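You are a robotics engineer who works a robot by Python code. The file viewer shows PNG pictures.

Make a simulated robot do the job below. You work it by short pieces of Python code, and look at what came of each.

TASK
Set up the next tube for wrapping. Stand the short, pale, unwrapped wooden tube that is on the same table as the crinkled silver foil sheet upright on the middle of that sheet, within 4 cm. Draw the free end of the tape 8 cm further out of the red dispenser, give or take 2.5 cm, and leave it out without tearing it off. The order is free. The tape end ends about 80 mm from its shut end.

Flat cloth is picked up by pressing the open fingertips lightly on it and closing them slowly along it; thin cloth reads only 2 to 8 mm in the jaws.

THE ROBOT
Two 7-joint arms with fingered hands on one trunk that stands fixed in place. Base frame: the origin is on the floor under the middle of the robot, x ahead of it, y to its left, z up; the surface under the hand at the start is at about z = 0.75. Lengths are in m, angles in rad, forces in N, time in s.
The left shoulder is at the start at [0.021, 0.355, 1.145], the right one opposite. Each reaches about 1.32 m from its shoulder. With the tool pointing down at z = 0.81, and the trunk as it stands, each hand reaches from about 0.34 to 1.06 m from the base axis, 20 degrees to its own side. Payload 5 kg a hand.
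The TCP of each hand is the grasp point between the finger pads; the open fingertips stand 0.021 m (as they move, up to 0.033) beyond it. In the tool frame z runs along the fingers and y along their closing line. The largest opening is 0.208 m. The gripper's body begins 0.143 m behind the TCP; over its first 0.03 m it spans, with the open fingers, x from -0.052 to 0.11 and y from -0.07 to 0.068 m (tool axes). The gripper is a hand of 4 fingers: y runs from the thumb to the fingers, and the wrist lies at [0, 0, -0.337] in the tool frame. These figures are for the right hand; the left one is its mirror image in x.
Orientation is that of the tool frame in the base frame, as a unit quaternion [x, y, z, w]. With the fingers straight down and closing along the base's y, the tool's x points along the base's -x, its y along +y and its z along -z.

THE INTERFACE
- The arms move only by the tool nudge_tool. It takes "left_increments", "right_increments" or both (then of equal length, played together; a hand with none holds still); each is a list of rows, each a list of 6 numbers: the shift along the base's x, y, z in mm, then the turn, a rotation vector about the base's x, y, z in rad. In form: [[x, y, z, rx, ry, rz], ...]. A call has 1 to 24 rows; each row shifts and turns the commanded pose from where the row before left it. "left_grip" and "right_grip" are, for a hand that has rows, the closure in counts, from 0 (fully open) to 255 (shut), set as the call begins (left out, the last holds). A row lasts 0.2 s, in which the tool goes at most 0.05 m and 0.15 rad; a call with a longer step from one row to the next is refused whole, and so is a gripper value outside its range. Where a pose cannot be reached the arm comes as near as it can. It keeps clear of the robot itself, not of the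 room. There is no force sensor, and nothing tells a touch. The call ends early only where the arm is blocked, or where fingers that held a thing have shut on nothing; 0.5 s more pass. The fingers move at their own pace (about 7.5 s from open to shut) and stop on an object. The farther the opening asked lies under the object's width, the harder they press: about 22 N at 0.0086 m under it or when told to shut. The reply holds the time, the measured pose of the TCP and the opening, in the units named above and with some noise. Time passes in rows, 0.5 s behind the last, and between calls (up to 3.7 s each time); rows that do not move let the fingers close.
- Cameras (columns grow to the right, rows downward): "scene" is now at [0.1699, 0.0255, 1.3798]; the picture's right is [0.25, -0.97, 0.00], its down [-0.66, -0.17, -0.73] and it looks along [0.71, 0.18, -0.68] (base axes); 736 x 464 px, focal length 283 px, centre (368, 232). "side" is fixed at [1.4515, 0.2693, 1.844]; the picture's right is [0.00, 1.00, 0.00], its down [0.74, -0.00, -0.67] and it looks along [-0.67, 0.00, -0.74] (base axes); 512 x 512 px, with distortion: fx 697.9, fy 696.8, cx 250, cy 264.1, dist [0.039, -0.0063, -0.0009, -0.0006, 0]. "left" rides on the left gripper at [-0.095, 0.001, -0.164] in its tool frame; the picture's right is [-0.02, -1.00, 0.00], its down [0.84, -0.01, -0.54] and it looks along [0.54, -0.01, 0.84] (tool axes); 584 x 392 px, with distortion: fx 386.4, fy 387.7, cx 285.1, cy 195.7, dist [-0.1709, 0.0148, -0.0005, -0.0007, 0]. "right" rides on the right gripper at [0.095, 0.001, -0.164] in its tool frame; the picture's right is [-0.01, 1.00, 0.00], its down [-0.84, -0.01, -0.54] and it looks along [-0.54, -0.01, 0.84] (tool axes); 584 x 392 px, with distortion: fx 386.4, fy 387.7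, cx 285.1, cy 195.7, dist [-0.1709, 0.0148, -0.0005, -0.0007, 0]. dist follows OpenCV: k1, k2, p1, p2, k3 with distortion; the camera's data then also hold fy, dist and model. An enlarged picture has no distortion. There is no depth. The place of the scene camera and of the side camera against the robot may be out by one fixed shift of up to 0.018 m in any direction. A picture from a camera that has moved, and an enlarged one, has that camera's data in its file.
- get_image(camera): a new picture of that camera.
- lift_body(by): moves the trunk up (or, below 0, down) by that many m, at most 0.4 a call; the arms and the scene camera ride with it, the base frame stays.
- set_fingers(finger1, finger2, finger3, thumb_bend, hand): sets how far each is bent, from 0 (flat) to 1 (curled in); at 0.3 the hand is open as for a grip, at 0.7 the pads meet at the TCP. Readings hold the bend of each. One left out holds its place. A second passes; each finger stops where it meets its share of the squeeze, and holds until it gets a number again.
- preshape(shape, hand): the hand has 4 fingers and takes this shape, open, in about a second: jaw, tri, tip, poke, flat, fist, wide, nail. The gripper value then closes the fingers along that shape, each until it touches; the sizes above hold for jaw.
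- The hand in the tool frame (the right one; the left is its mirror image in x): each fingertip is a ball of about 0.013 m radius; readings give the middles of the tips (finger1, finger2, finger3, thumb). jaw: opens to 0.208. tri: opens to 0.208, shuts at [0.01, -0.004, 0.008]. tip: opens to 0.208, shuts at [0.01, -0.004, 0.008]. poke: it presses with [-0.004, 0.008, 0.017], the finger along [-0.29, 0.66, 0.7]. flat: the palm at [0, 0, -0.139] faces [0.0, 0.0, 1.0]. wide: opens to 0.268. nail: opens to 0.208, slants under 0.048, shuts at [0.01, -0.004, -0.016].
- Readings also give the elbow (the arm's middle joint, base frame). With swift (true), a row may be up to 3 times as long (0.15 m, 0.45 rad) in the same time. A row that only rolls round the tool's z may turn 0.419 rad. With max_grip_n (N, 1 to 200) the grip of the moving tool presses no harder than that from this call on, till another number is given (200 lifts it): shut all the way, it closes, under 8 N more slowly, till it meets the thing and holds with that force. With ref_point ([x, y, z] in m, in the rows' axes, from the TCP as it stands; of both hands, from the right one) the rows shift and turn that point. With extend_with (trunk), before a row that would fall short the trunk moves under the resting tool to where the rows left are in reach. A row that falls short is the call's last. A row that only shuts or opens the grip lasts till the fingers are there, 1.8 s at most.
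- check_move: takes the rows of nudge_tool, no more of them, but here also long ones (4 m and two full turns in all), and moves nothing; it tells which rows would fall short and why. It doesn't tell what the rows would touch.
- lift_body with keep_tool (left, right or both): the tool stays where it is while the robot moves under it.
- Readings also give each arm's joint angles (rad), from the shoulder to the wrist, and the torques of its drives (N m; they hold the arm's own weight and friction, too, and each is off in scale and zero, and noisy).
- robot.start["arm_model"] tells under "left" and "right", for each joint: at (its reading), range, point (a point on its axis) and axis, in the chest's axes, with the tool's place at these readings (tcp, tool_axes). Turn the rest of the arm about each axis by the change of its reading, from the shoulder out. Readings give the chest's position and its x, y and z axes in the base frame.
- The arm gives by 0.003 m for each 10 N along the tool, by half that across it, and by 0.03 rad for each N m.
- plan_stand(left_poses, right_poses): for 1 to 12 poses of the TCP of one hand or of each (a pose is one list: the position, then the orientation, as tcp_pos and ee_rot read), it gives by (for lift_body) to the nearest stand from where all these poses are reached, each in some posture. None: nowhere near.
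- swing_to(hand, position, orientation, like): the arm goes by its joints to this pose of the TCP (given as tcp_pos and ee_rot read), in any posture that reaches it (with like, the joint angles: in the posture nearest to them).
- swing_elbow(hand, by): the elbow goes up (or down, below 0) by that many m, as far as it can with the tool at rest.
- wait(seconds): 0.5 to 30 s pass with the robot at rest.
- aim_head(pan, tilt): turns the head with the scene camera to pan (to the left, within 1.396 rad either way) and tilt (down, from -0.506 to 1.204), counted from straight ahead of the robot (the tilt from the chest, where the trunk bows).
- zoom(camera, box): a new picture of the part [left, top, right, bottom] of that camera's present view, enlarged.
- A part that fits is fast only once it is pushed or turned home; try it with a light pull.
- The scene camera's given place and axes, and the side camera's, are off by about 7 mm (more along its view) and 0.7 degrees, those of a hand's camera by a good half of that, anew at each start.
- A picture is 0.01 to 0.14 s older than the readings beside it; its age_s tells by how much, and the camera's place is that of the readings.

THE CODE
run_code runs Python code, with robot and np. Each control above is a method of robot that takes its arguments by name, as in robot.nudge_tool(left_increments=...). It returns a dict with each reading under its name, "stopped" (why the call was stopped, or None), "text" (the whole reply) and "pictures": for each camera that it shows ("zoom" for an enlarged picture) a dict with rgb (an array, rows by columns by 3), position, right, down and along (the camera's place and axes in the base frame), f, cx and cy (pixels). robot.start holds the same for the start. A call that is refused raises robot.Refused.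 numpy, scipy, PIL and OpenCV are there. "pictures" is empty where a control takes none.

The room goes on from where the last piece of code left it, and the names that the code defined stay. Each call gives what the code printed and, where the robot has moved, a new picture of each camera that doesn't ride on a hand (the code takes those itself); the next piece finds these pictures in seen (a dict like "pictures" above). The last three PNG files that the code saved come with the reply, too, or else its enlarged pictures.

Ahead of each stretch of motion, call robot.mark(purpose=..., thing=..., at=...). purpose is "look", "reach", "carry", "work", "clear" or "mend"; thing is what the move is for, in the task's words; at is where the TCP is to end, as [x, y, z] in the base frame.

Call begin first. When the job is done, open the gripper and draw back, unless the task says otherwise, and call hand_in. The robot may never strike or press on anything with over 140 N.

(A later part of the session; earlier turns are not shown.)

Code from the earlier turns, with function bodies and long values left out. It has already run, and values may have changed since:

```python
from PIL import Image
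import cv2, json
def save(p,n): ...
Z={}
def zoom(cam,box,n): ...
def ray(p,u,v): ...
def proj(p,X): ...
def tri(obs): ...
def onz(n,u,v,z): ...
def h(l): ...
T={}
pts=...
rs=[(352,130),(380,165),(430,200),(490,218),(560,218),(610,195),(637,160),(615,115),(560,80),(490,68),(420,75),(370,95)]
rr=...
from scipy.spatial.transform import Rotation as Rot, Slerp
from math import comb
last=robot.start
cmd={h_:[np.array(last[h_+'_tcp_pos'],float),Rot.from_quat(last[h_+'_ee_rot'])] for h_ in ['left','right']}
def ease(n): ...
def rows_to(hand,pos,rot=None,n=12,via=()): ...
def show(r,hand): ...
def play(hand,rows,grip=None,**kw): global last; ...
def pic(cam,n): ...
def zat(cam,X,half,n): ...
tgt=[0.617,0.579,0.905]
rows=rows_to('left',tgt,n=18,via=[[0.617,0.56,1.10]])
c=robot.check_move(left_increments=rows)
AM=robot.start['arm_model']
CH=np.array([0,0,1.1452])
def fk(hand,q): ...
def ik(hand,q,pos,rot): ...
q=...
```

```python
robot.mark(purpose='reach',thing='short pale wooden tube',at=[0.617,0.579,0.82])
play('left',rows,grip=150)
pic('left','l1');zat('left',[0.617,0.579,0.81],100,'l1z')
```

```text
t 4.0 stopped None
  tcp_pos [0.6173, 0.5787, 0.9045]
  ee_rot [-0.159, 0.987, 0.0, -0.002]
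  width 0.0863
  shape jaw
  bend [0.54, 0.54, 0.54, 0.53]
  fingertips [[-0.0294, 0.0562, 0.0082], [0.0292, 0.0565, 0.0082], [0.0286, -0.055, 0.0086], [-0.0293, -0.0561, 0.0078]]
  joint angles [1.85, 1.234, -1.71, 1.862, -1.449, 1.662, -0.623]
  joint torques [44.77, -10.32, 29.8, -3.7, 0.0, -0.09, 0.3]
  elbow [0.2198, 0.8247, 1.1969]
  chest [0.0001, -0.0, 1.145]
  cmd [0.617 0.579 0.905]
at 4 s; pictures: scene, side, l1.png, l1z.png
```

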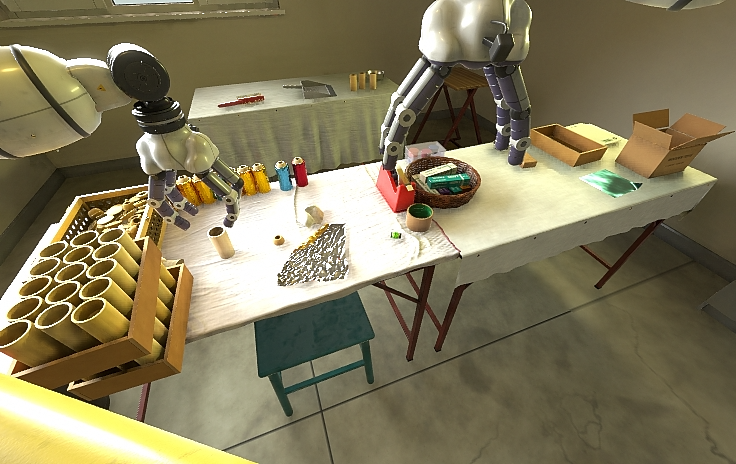

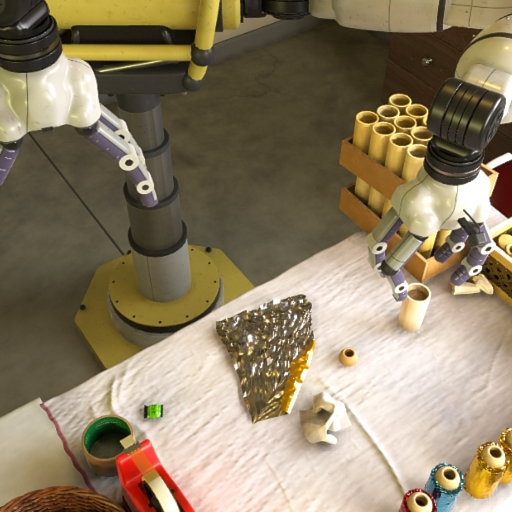

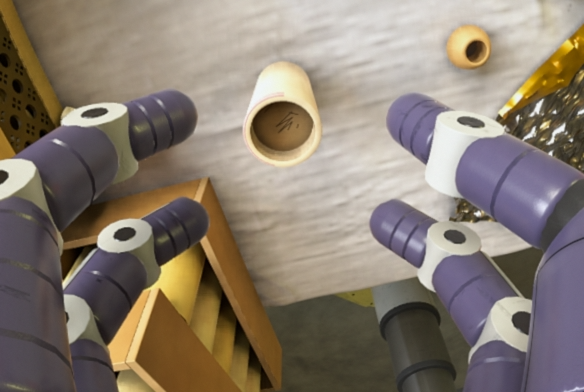

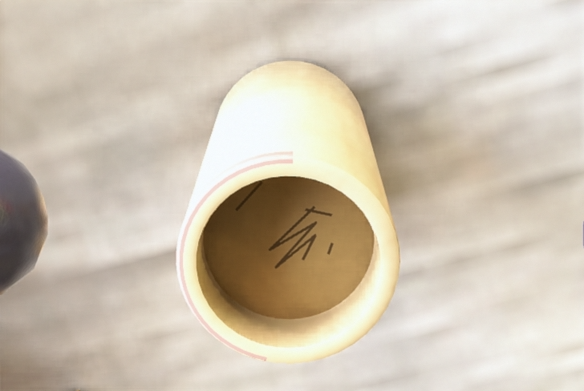

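```python
print(tri([('l1z',288,261),('d_tube',277,165)]),tri([('l1z',288,261),('s_foil',122,161)]),tri([('l1z',288,261),('d_tube',277,165),('s_foil',122,161)]))
E=np.array([onz('l1z',u,v,0.845) for u,v in [(177,260),(400,262),(289,160),(288,362)]]);print(E,E.mean(0))
print('base',[onz('l1z',u,v,0.752) for u,v in [(291,61),(213,125),(367,125)]])
print('bead',tri([('l1',478,52),('d_foil',476,233)]))
def tipsW(r,hand): return Rot.from_quat(r[hand+'_ee_rot']).apply(r[hand+'_fingertips'])+np.array(r[hand+'_tcp_pos'])
def overlay(n,r,hand,extra=(),s=2):
    p=Z[n];im=cv2.resize(np.asarray(p['rgb']).astype(np.uint8),None,fx=s,fy=s,interpolation=cv2.INTER_CUBIC)
    for X in tipsW(r,hand):
        d=X-p['position'];d/=np.linalg.norm(d);a=np.cross(d,[0.1,0.2,1]);a/=np.linalg.norm(a);b=np.cross(d,a)
        pl=np.array([proj(p,X+0.013*(np.cos(t)*a+np.sin(t)*b)) for t in np.linspace(0,6.3,40)])*s
        cv2.polylines(im,[pl.astype(np.int32)],True,(0,255,0),1)
    for X in extra: cv2.drawMarker(im,tuple(int(v) for v in proj(p,X)*s),(0,255,255),cv2.MARKER_CROSS,10,1)
    Image.fromarray(im).save(n+'_o.png')
overlay('l1',last,'left',[[0.617,0.579,0.845]])
```

```text
(array([0.618 , 0.581 , 0.8488]), array([0.0005, 0.0005])) (array([0.6177, 0.5778, 0.8437]), array([0.003, 0.003])) (array([0.6175, 0.5792, 0.8451]), array([0.0016, 0.0032, 0.0046]))
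[[0.6081 0.6035 0.845 ]
 [0.6241 0.5564 0.845 ]
 [0.6378 0.5874 0.845 ]
 [0.5919 0.5717 0.845 ]] [0.6155 0.5798 0.845 ]
base [array([0.6364, 0.5868, 0.752 ]), array([0.6116, 0.6025, 0.752 ]), array([0.6265, 0.5598, 0.752 ])]
bead (array([0.704 , 0.4521, 0.7784]), array([0.0007, 0.0007]))
at 4 s; pictures: l1_o.png
```

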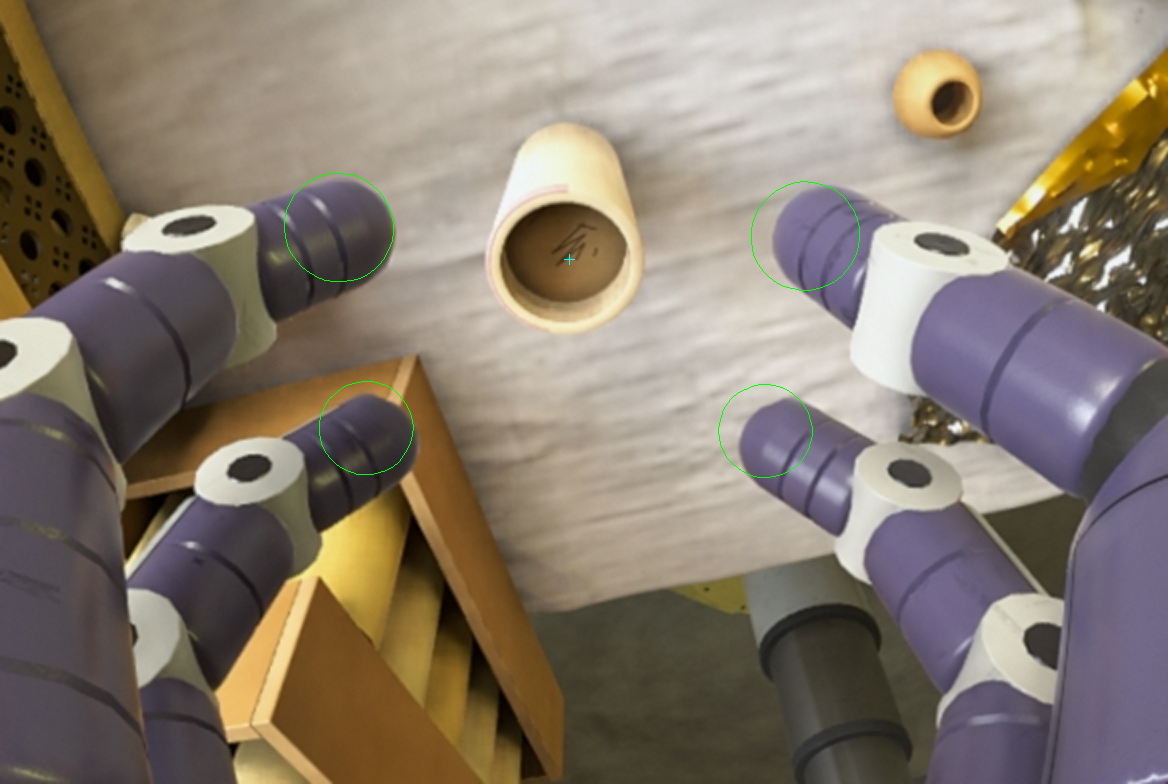

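```python
b=onz('d_crate',420,372,0.752);print(b,[onz('d_crate',440,308,z) for z in (0.82,0.84,0.86)],onz('d_crate',511,452,0.752))
print([onz('d_crate',u,v,0.765) for u,v in [(392,410),(465,415),(408,387)]])
zat('side',[0.617,0.60,0.88],80,'d_h1')
```

```text
[0.4733 0.7271 0.752 ] [array([0.4445, 0.7383, 0.82  ]), array([0.4642, 0.7291, 0.84  ]), array([0.4839, 0.72  , 0.86  ])] [0.5821 0.7963 0.752 ]
[array([0.5373, 0.6818, 0.765 ]), array([0.5441, 0.7553, 0.765 ]), array([0.5059, 0.7047, 0.765 ])]
at 4 s; pictures: d_h1.png
```

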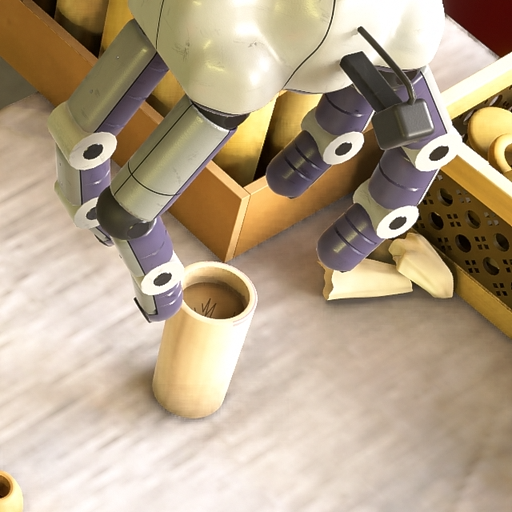

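```python
robot.mark(purpose='reach',thing='short pale wooden tube',at=[0.617,0.5825,0.822])
play('left',rows_to('left',[0.617,0.5825,0.822],n=7,via=[[0.617,0.5825,0.88]])+[[0]*6]*2,grip=255,max_grip_n=8)
pic('left','l2');zat('side',[0.617,0.58,0.82],60,'d_h2');zat('scene',[0.617,0.58,0.82],62,'s_h2')
```

```text
t 6.3 stopped None
  tcp_pos [0.617, 0.5831, 0.8211]
  ee_rot [-0.159, 0.987, 0.0, -0.001]
  width 0.0256
  shape jaw
  bend [0.66, 0.66, 0.66, 0.64]
  fingertips [[-0.0281, 0.0235, 0.0082], [0.0289, 0.0242, 0.0076], [0.0283, -0.0244, 0.0079], [-0.0289, -0.0257, 0.0078]]
  joint angles [1.733, 1.251, -1.735, 1.88, -1.527, 1.543, -0.628]
  joint torques [44.56, -5.86, 29.44, -1.73, -0.05, -0.13, 0.31]
  elbow [0.2104, 0.8291, 1.1723]
  chest [0.0001, -0.0, 1.145]
  cmd [0.617  0.5825 0.822 ]
at 7 s; pictures: scene, side, l2.png, d_h2.png, s_h2.png
```

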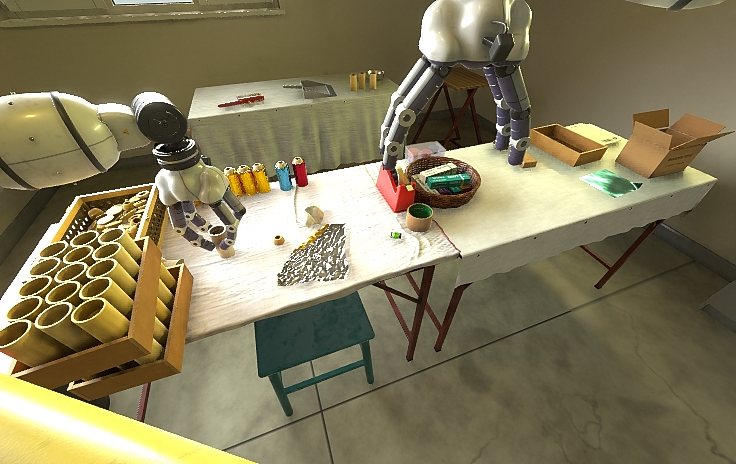

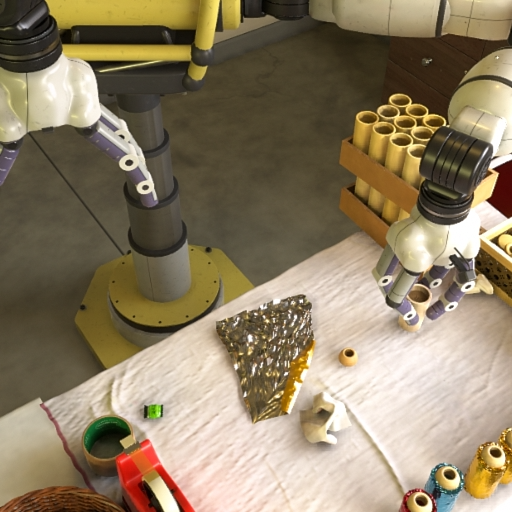

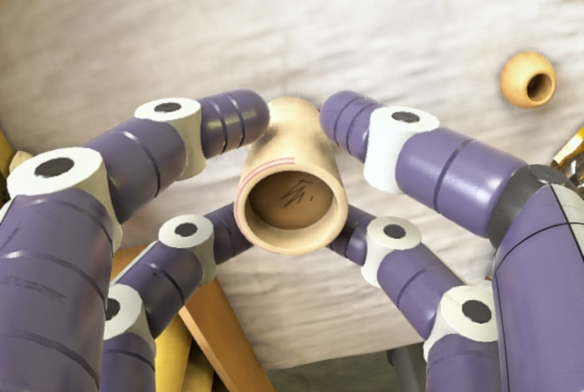

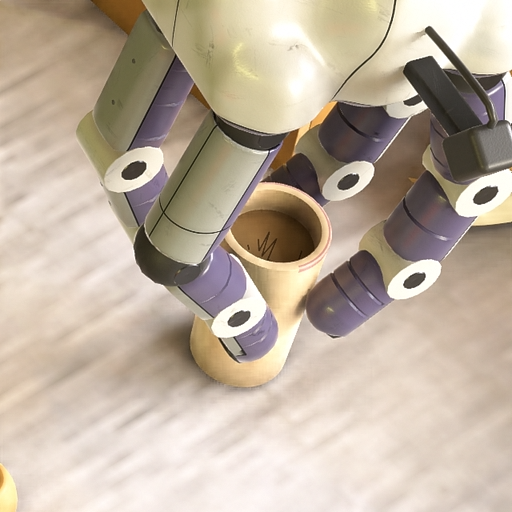

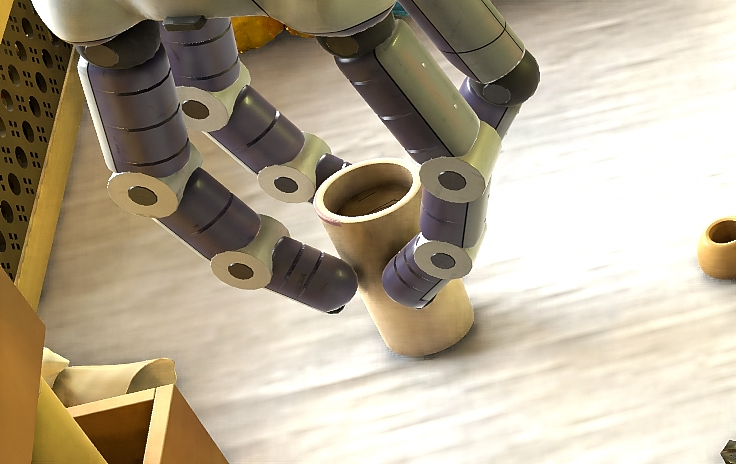

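```python
robot.mark(purpose='carry',thing='short pale wooden tube',at=[0.682,0.315,0.824])
play('left',rows_to('left',[0.682,0.315,0.836],n=16,via=[[0.617,0.5825,0.92],[0.682,0.315,0.92]]))
pic('left','l3');zat('side',[0.682,0.315,0.79],80,'d_h3');zat('scene',[0.682,0.315,0.79],62,'s_h3')
```

```text
t 10.3 stopped None
  tcp_pos [0.6825, 0.3138, 0.8372]
  ee_rot [-0.159, 0.987, 0.0, -0.001]
  width 0.0076
  shape jaw
  bend [0.69, 0.7, 0.69, 0.68]
  fingertips [[-0.0286, 0.0152, 0.009], [0.0289, 0.0131, 0.0068], [0.0296, -0.0151, 0.0095], [-0.0298, -0.0176, 0.0089]]
  joint angles [1.728, 0.792, -1.714, 1.812, -1.475, 1.513, -0.243]
  joint torques [59.37, -2.52, 29.94, -3.19, -0.17, -0.08, 0.38]
  elbow [0.4023, 0.6915, 1.1971]
  chest [0.0003, -0.0009, 1.1434]
  cmd [0.682 0.315 0.836]
at 10 s; pictures: scene, side, l3.png, d_h3.png, s_h3.png
```

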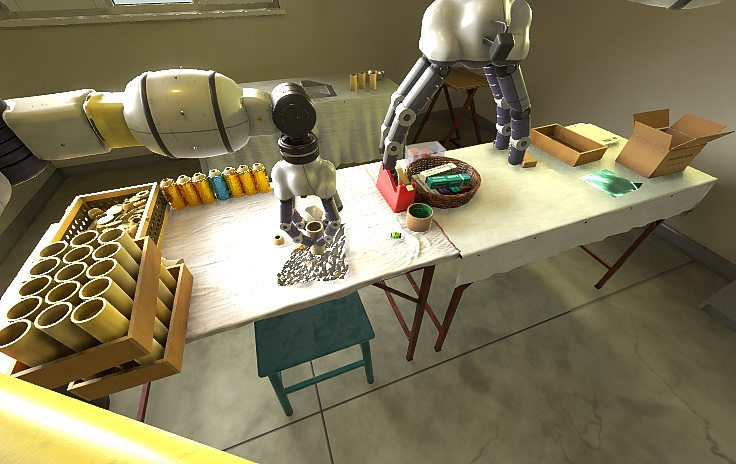

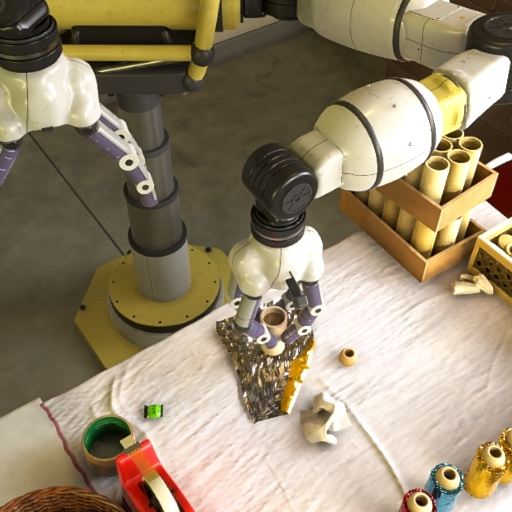

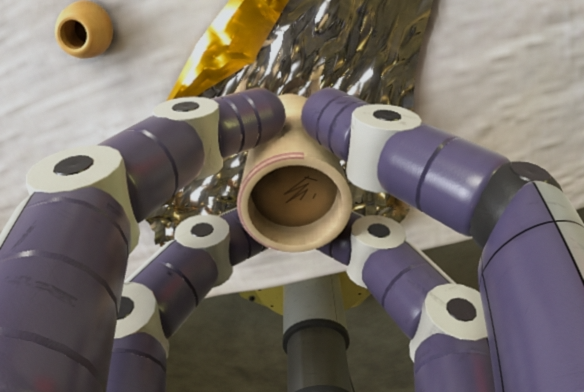

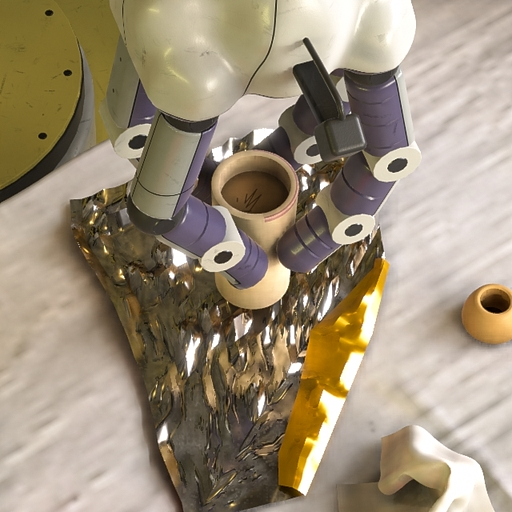

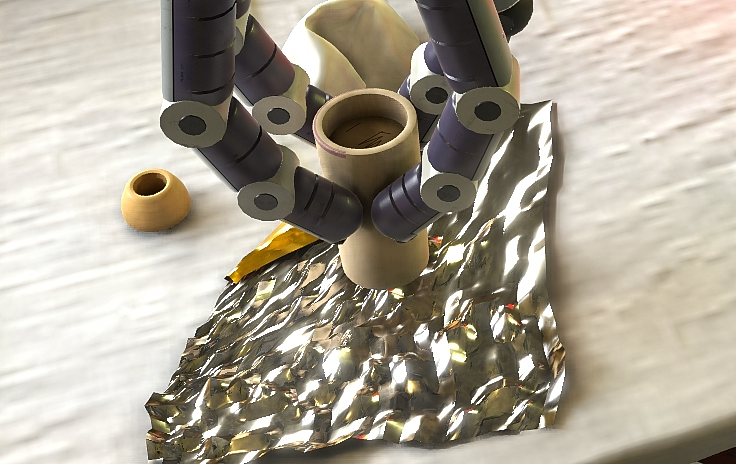

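```python
print('top now',tri([('d_h3',255,185),('s_h3',365,122)]),tri([('d_h3',255,185),('l3',295,204)]))
print('top at grasp',tri([('d_h2',277,226),('s_h2',369,191)]),tri([('d_h2',277,226),('l2',292,207)]))
print('mark now',tri([('d_h3',270,223),('l3',304,155)]),'before',tri([('d_h2',299,267),('l2',294,160)]),tri([('d_tube',318,235),('l1z',293,158)]))
print('foot',onz('d_h3',254,309,0.769),onz('s_h3',384,290,0.769))
print('gold tip',tri([('d_h3',386,260),('s_h3',229,281),('l3',170,98)]))
```

```text
top now (array([0.6865, 0.3107, 0.8624]), array([0.0014, 0.0014])) (array([0.6873, 0.3118, 0.8647]), array([0.0004, 0.0004]))
top at grasp (array([0.6225, 0.5795, 0.8455]), array([0.0043, 0.0043])) (array([0.6212, 0.5822, 0.8495]), array([0.001, 0.001]))
mark now (array([0.7117, 0.3179, 0.8646]), array([0.0024, 0.0024])) before (array([0.641 , 0.5887, 0.8459]), array([0.0014, 0.0014])) (array([0.6399, 0.5876, 0.8478]), array([0.0008, 0.0008]))
foot [0.7042 0.3134 0.769 ] [0.6672 0.3042 0.769 ]
gold tip (array([0.6658, 0.3917, 0.7554]), array([0.0055, 0.0026, 0.0047]))
at 10 s; pictures: none, as the robot has not moved
```

```python
robot.mark(purpose='carry',thing='short pale wooden tube',at=[0.681,0.315,0.8215])
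play('left',rows_to('left',[0.681,0.315,0.8215],n=5))
pic('left','l4');zat('side',[0.682,0.315,0.79],80,'d_h4');zat('scene',[0.682,0.315,0.79],62,'s_h4')
```

```text
t 11.9 stopped None
  tcp_pos [0.6819, 0.3142, 0.8227]
  ee_rot [-0.159, 0.987, 0.0, -0.001]
  width 0.0073
  shape jaw
  bend [0.69, 0.7, 0.69, 0.68]
  fingertips [[-0.0286, 0.0152, 0.009], [0.0289, 0.0131, 0.0068], [0.0296, -0.0151, 0.0095], [-0.0302, -0.0162, 0.0077]]
  joint angles [1.716, 0.794, -1.731, 1.815, -1.489, 1.491, -0.241]
  joint torques [58.66, -3.02, 28.48, -3.51, -0.33, -0.14, 0.32]
  elbow [0.4032, 0.6959, 1.1936]
  chest [0.0003, -0.0002, 1.1452]
  cmd [0.681  0.315  0.8215]
at 12 s; pictures: scene, side, l4.png, d_h4.png, s_h4.png
```

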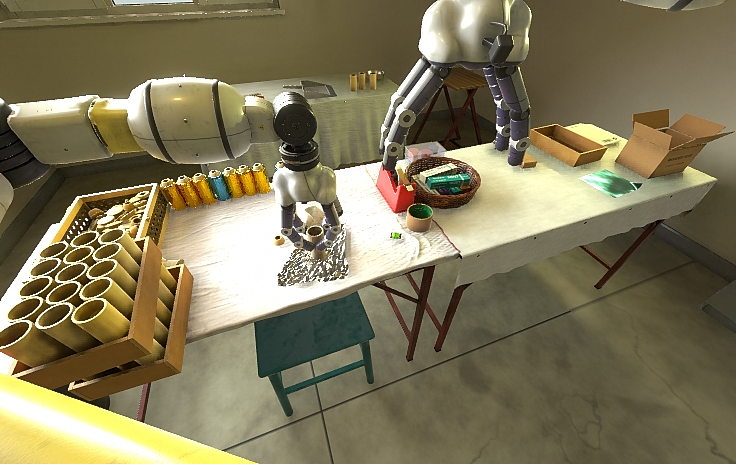

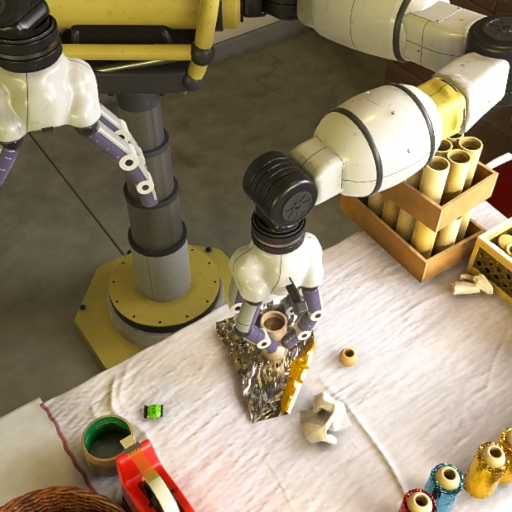

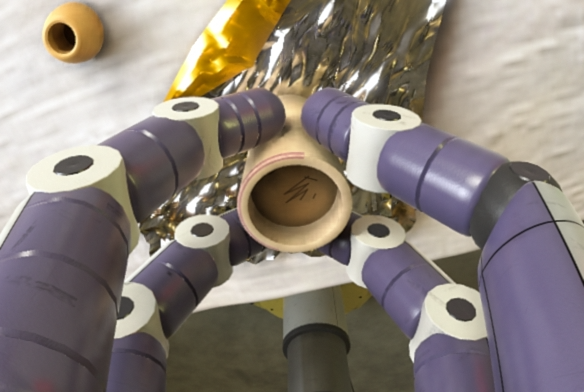

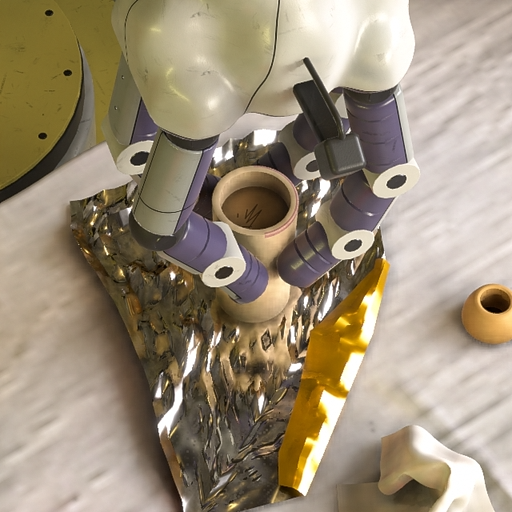

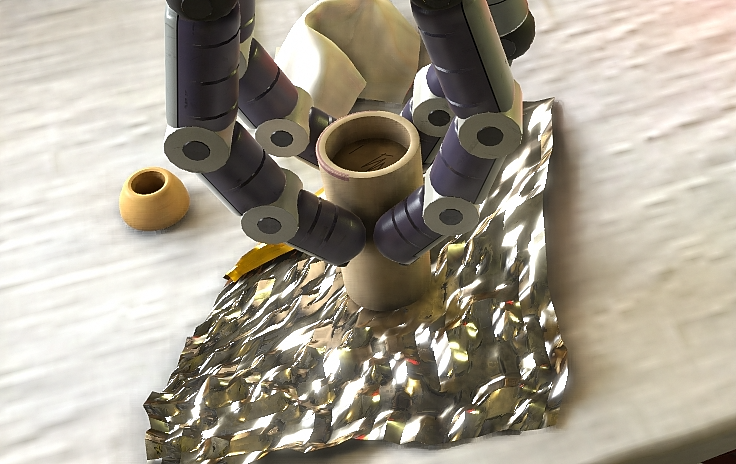

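```python
robot.mark(purpose='clear',thing='short pale wooden tube',at=[0.67,0.38,0.99])
cmd['left'][0][2]-=0.001
up=rows_to('left',[0.67,0.38,0.99],n=9,via=[[0.681,0.315,0.96]])
cmd['left'][0][2]+=0.001
play('left',[[0,0,-1,0,0,0],[0]*6],grip=160)
if last['left_width']>0.04: play('left',up)
pic('left','l5');zat('side',[0.682,0.315,0.79],90,'d_h5');zat('scene',[0.682,0.315,0.79],70,'s_h5')
```

```text
t 13.0 stopped None
  tcp_pos [0.6826, 0.3151, 0.8199]
  ee_rot [-0.159, 0.987, 0.0, -0.001]
  width 0.0378
  shape jaw
  bend [0.63, 0.64, 0.63, 0.62]
  fingertips [[-0.0291, 0.0309, 0.0096], [0.0288, 0.0293, 0.0073], [0.0289, -0.0302, 0.0087], [-0.03, -0.0315, 0.0078]]
  joint angles [1.714, 0.794, -1.731, 1.815, -1.491, 1.489, -0.241]
  joint torques [59.52, -1.95, 29.94, -3.36, -0.16, -0.07, 0.3]
  elbow [0.4005, 0.6947, 1.1918]
  chest [0.0005, -0.0002, 1.1451]
  cmd [0.681  0.315  0.8205]
at 13 s; pictures: scene, side, l5.png, d_h5.png, s_h5.png
```

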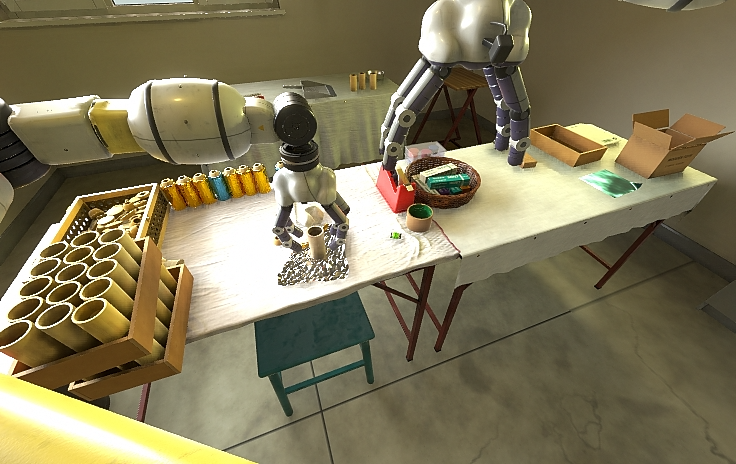

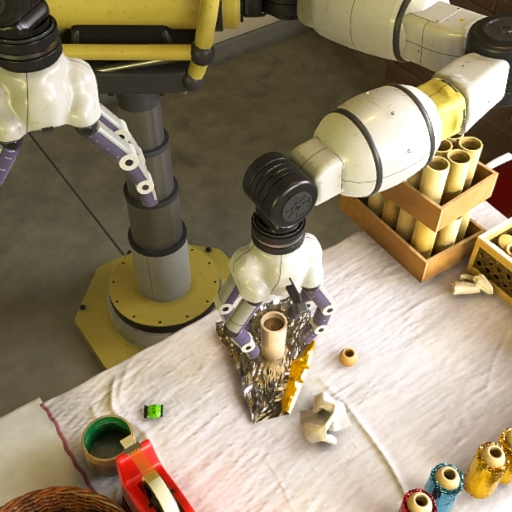

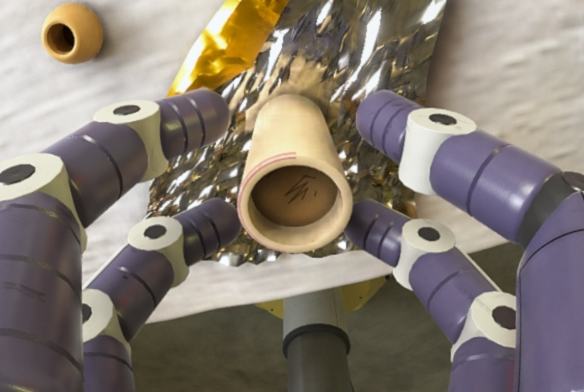

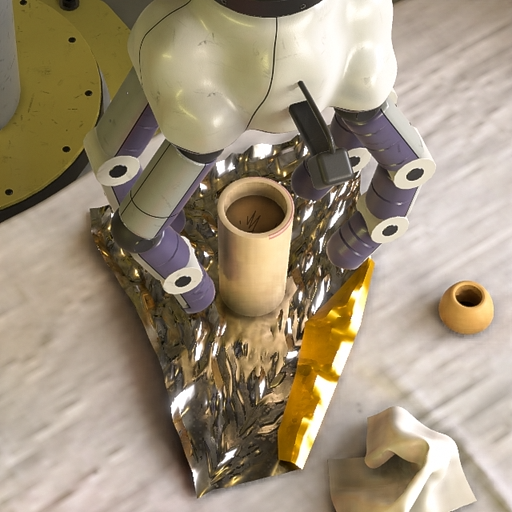

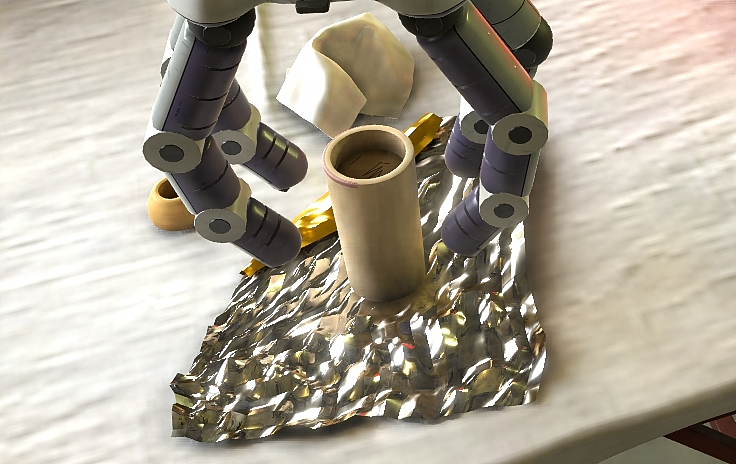

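```python
robot.mark(purpose='clear',thing='short pale wooden tube',at=[0.67,0.40,1.0])
play('left',rows_to('left',[0.67,0.40,1.0],n=9,via=[[0.681,0.315,0.93],[0.681,0.315,0.98]]))
robot.mark(purpose='reach',thing='free end of the tape',at=[0.92,0.08,0.875])
last=robot.preshape(shape='tip',hand='right');show(last,'right');print(last['text'])
pic('right','r1');overlay('r1',last,'right')
```

```text
t 15.4 stopped None
  tcp_pos [0.6727, 0.3997, 1.0013]
  ee_rot [-0.159, 0.987, -0.002, 0.0]
  width 0.0786
  shape jaw
  bend [0.55, 0.55, 0.55, 0.55]
  fingertips [[-0.0289, 0.0523, 0.008], [0.0288, 0.0511, 0.0076], [0.0291, -0.0519, 0.0082], [-0.0301, -0.0521, 0.0078]]
  joint angles [1.909, 0.906, -1.635, 1.766, -1.325, 1.723, -0.377]
  joint torques [56.7, -8.52, 28.94, -6.89, -0.11, -0.03, 0.36]
  elbow [0.3471, 0.7338, 1.2594]
  chest [0.0004, -0.0006, 1.1449]
  cmd [0.67 0.4  1.  ]
t 16.3 stopped None
  tcp_pos [0.674, 0.0003, 1.133]
  ee_rot [-0.159, 0.987, 0.001, 0.0]
  width 0.2079
  shape tip
  bend [0.3, 0.3, 0.3, 0.3]
  fingertips [[0.0294, 0.1155, 0.0093], [-0.0286, 0.1159, 0.0094], [-0.0296, -0.1154, 0.0083], [0.0287, -0.117, 0.0085]]
  joint angles [1.977, 0.188, -1.485, 1.349, -1.21, 1.806, 2.471]
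  joint torques [62.43, 4.16, 23.09, -9.94, -0.56, 0.4, -0.12]
  elbow [0.4849, -0.4148, 1.3461]
  chest [0.0003, -0.0007, 1.1449]
t: 16.3
left_tcp_pos: [0.6717, 0.4001, 1.0004]
left_ee_rot: [-0.158, 0.987, 0.0, 0.001]
left_width: 0.0786
left_shape: jaw
left_bend: [0.55, 0.55, 0.55, 0.55]
left_fingertips: [[-0.0289, 0.0523, 0.008], [0.0288, 0.0511, 0.0076], [0.0291, -0.0519, 0.0082], [-0.0301, -0.0521, 0.0078]]
left_joint angles: [1.911, 0.904, -1.637, 1.766, -1.326, 1.724, -0.377]
left_joint torques: [55.78, -8.68, 28.53, -7.12, -0.05, 0.0, 0.38]
left_elbow: [0.3457, 0.7327, 1.2567]
right_tcp_pos: [0.674, 0.0003, 1.133]
right_ee_rot: [-0.159, 0.987, 0.001, 0.0]
right_width: 0.2079
right_shape: tip
right_bend: [0.3, 0.3, 0.3, 0.3]
right_fingertips: [[0.0294, 0.1155, 0.0093], [-0.0286, 0.1159, 0.0094], [-0.0296, -0.1154, 0.0083], [0.0287, -0.117, 0.0085]]
right_joint angles: [1.977, 0.188, -1.485, 1.349, -1.21, 1.806, 2.471]
right_joint torques: [62.43, 4.16, 23.09, -9.94, -0.56, 0.4, -0.12]
right_elbow: [0.4849, -0.4148, 1.3461]
trunk travel left (down, up): [-0.523, 0.098]
chest position: [0.0003, -0.0007, 1.1449]
chest axes: [[1.0, 0.0, -0.003], [0.0, 1.0, 0.0], [0.003, 0.0, 1.0]]
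head pan, tilt: [0.253, 0.754]
at 16 s; pictures: scene, side, r1.png, r1_o.png
```

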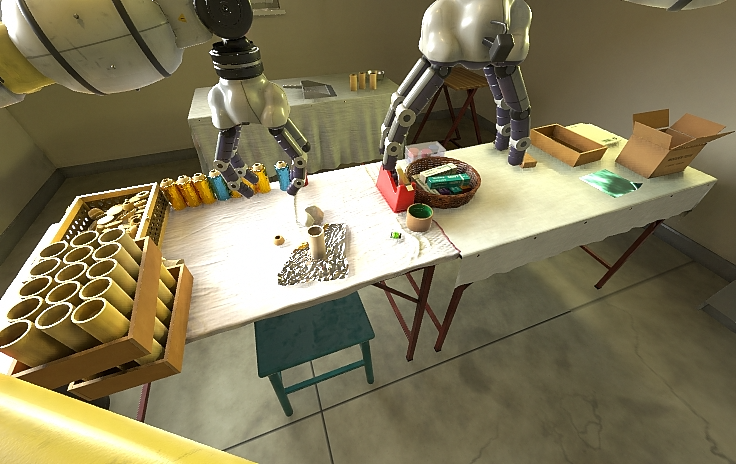

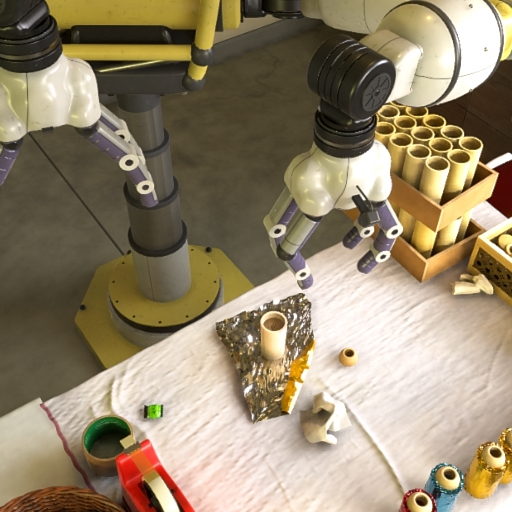

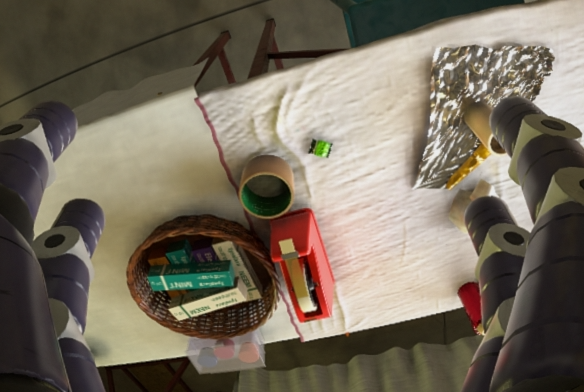

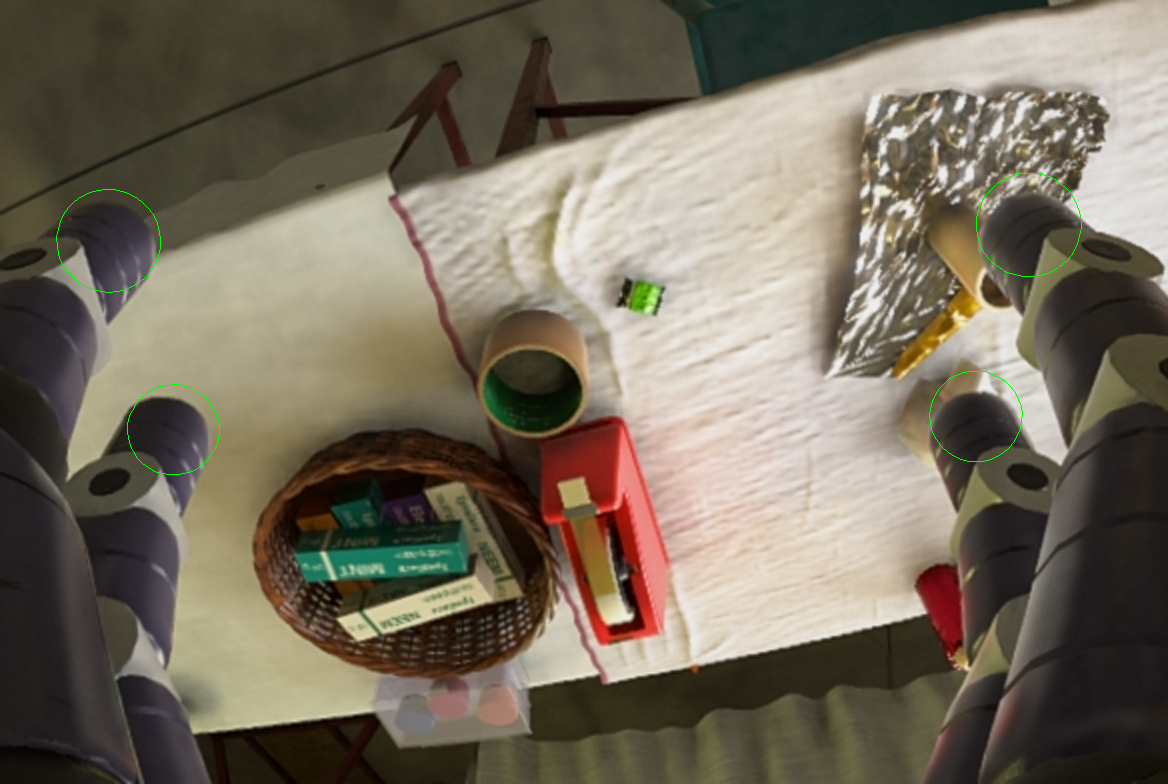

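```python
def toolR(yaw,tilt):
    a=np.radians(yaw);t=np.radians(tilt);u=np.array([np.cos(a),np.sin(a),0]);y=np.array([-np.sin(a),np.cos(a),0])
    z=np.sin(t)*u+np.cos(t)*np.array([0,0,-1]);return Rot.from_matrix(np.c_[np.cross(y,z),y,z])
U=np.array([np.cos(np.radians(34.4)),np.sin(np.radians(34.4)),0]);V=np.array([-U[1],U[0],0])
RR=toolR(34.4,20);G=np.array([0.9288,0.0822,0.8658]);zt=RR.apply([0,0,1])
grasp=G-RR.apply([0.012,-0.004,0.008]);pre=grasp-0.05*zt;print(grasp,pre)
rows=rows_to('right',pre,RR,n=22,via=[pre-0.12*zt])
c=robot.check_move(right_increments=rows+[list(50*zt)+[0,0,0],list(-80*U)+[0,0,0]]);print(c['text'])
q=last['right_joint angles']
for p in [pre,grasp,grasp-0.08*U]:
    q,ps,e=ik('right',q,np.array(p),RR);print(q,'elbow',ps[3],'wrist',ps[5],e)
```

```text
[0.9336 0.0903 0.8774] [0.9195 0.0807 0.9244]
every row is in reach
right fingertips at the last pose, as now bent (base frame): [[0.783, 0.127, 0.859], [0.828, 0.158, 0.878], [0.959, -0.034, 0.879], [0.914, -0.066, 0.86]]
[ 1.7011  0.0612 -1.5926  1.0248 -1.5794  1.3008  1.9496] elbow [ 0.5267 -0.3494  1.2107] wrist [0.8243 0.0155 1.2413] 4.2784870488011124e-08
[ 1.6512  0.0248 -1.6125  0.9598 -1.6003  1.2553  1.9223] elbow [ 0.5288 -0.3308  1.1846] wrist [0.8384 0.0252 1.1943] 5.8628720606597356e-08
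[ 1.6743  0.2022 -1.6309  1.3014 -1.6344  1.2546  2.0943] elbow [ 0.5242 -0.4213  1.1953] wrist [ 0.7724 -0.02    1.1943] 4.787176621072797e-07
at 16 s; pictures: scene, side
```

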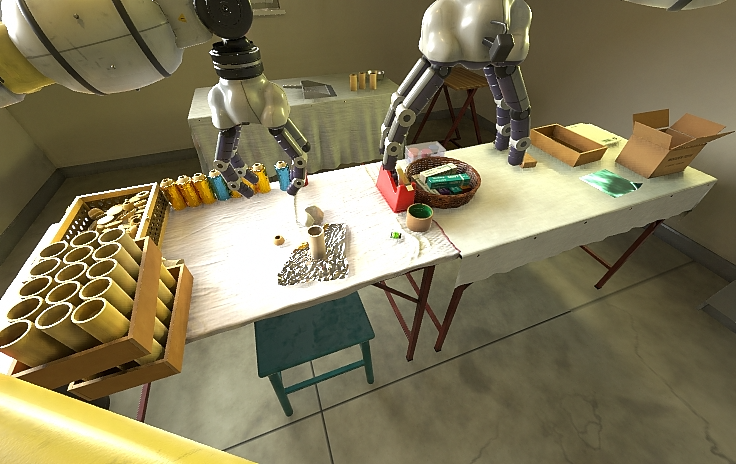

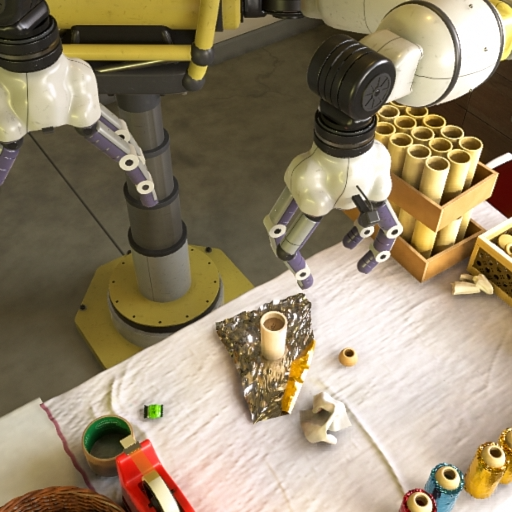

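```python
robot.mark(purpose='reach',thing='free end of the tape',at=grasp.round(4).tolist())
play('right',rows_to('right',pre,RR,n=24,via=[pre-0.12*zt]),grip=200)
```

```text
t 21.5 stopped None
  tcp_pos [0.9194, 0.0802, 0.9255]
  ee_rot [-0.292, 0.941, 0.05, 0.164]
  width 0.0441
  shape tip
  bend [0.61, 0.61, 0.62, 0.61]
  fingertips [[0.0286, 0.035, 0.0087], [-0.0291, 0.0357, 0.0085], [-0.0301, -0.0349, 0.0094], [0.0288, -0.035, 0.0092]]
  joint angles [1.721, 0.059, -1.621, 1.021, -1.55, 1.29, 1.946]
  joint torques [75.31, 2.31, 22.54, -5.37, -1.5, -1.06, -0.09]
  elbow [0.5236, -0.3472, 1.2185]
  chest [0.0003, -0.0006, 1.1444]
  cmd [0.9195 0.0807 0.9244]
at 21 s; pictures: scene, side
```

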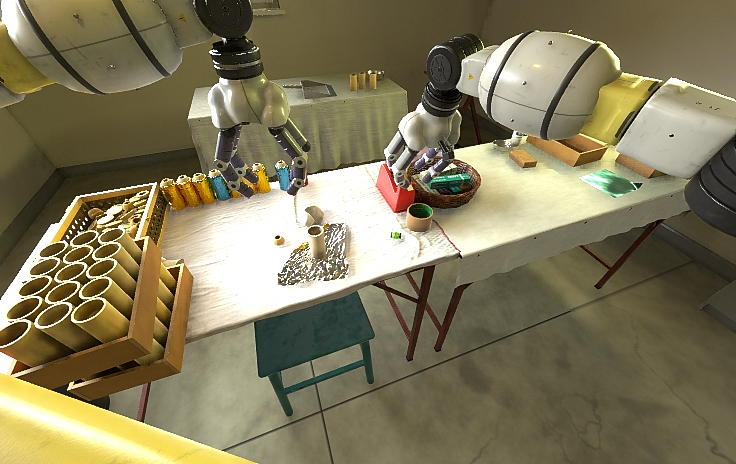

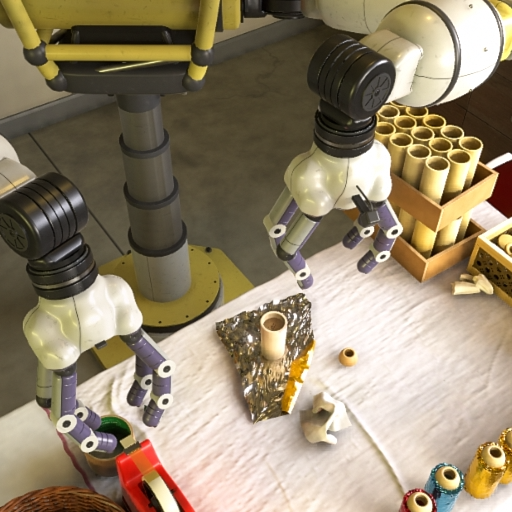

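```python
r=robot.get_image(camera='right');print(r['text']);print(r.keys())
pic('right','r2');zat('side',G+[0,0,0.02],70,'d_r2');zat('scene',G+[0,0,0.02],62,'s_r2')
```

```text
taken
dict_keys(['stopped', 'text', 'taken', 'pictures'])
at 21 s; pictures: r2.png, d_r2.png, s_r2.png
```

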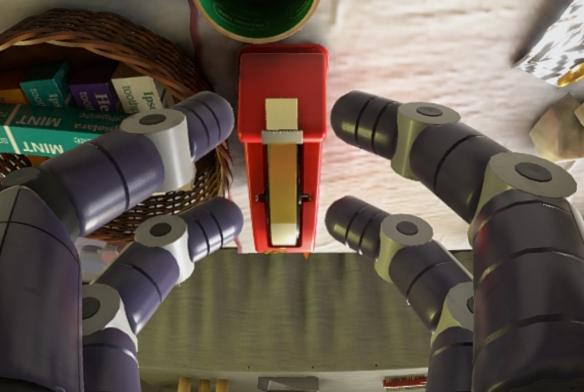

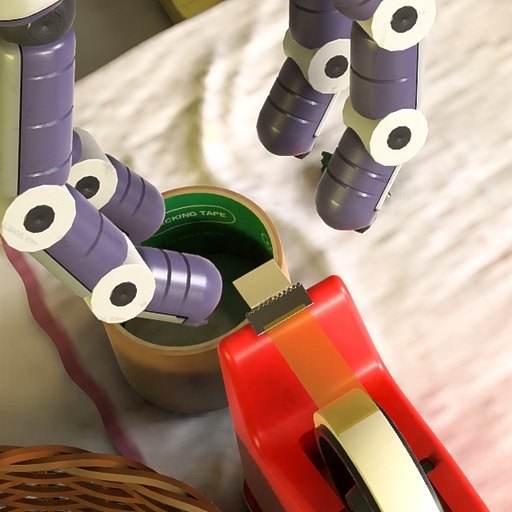

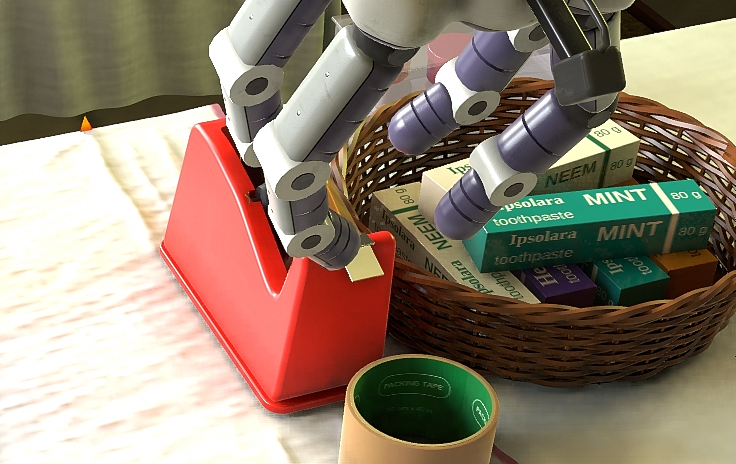

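```python
zoom('right',[170,75,400,265],'r2z')
for n in ['r2z','d_r2','s_r2']: overlay(n,last,'right',[T['e+'],T['e-'],T['b+'],T['b-']])
print(tipsW(last,'right'))
```

```text
r2z (391, 584, 3) {'position': array([0.7995, 0.0006, 1.0468]), 'right': array([-0.554 ,  0.8325,  0.0024]), 'down': array([0.5089, 0.3364, 0.7924]), 'along': array([ 0.6588,  0.4402, -0.61  ]), 'f': 775.2, 'cx': 291.9, 'cy': 249.6, 'age_s': 0.046}
[[0.8798 0.0955 0.9076]
 [0.9241 0.1268 0.9273]
 [0.9651 0.0693 0.9269]
 [0.9194 0.0377 0.9072]]
at 21 s; pictures: r2z_o.png, d_r2_o.png, s_r2_o.png
```

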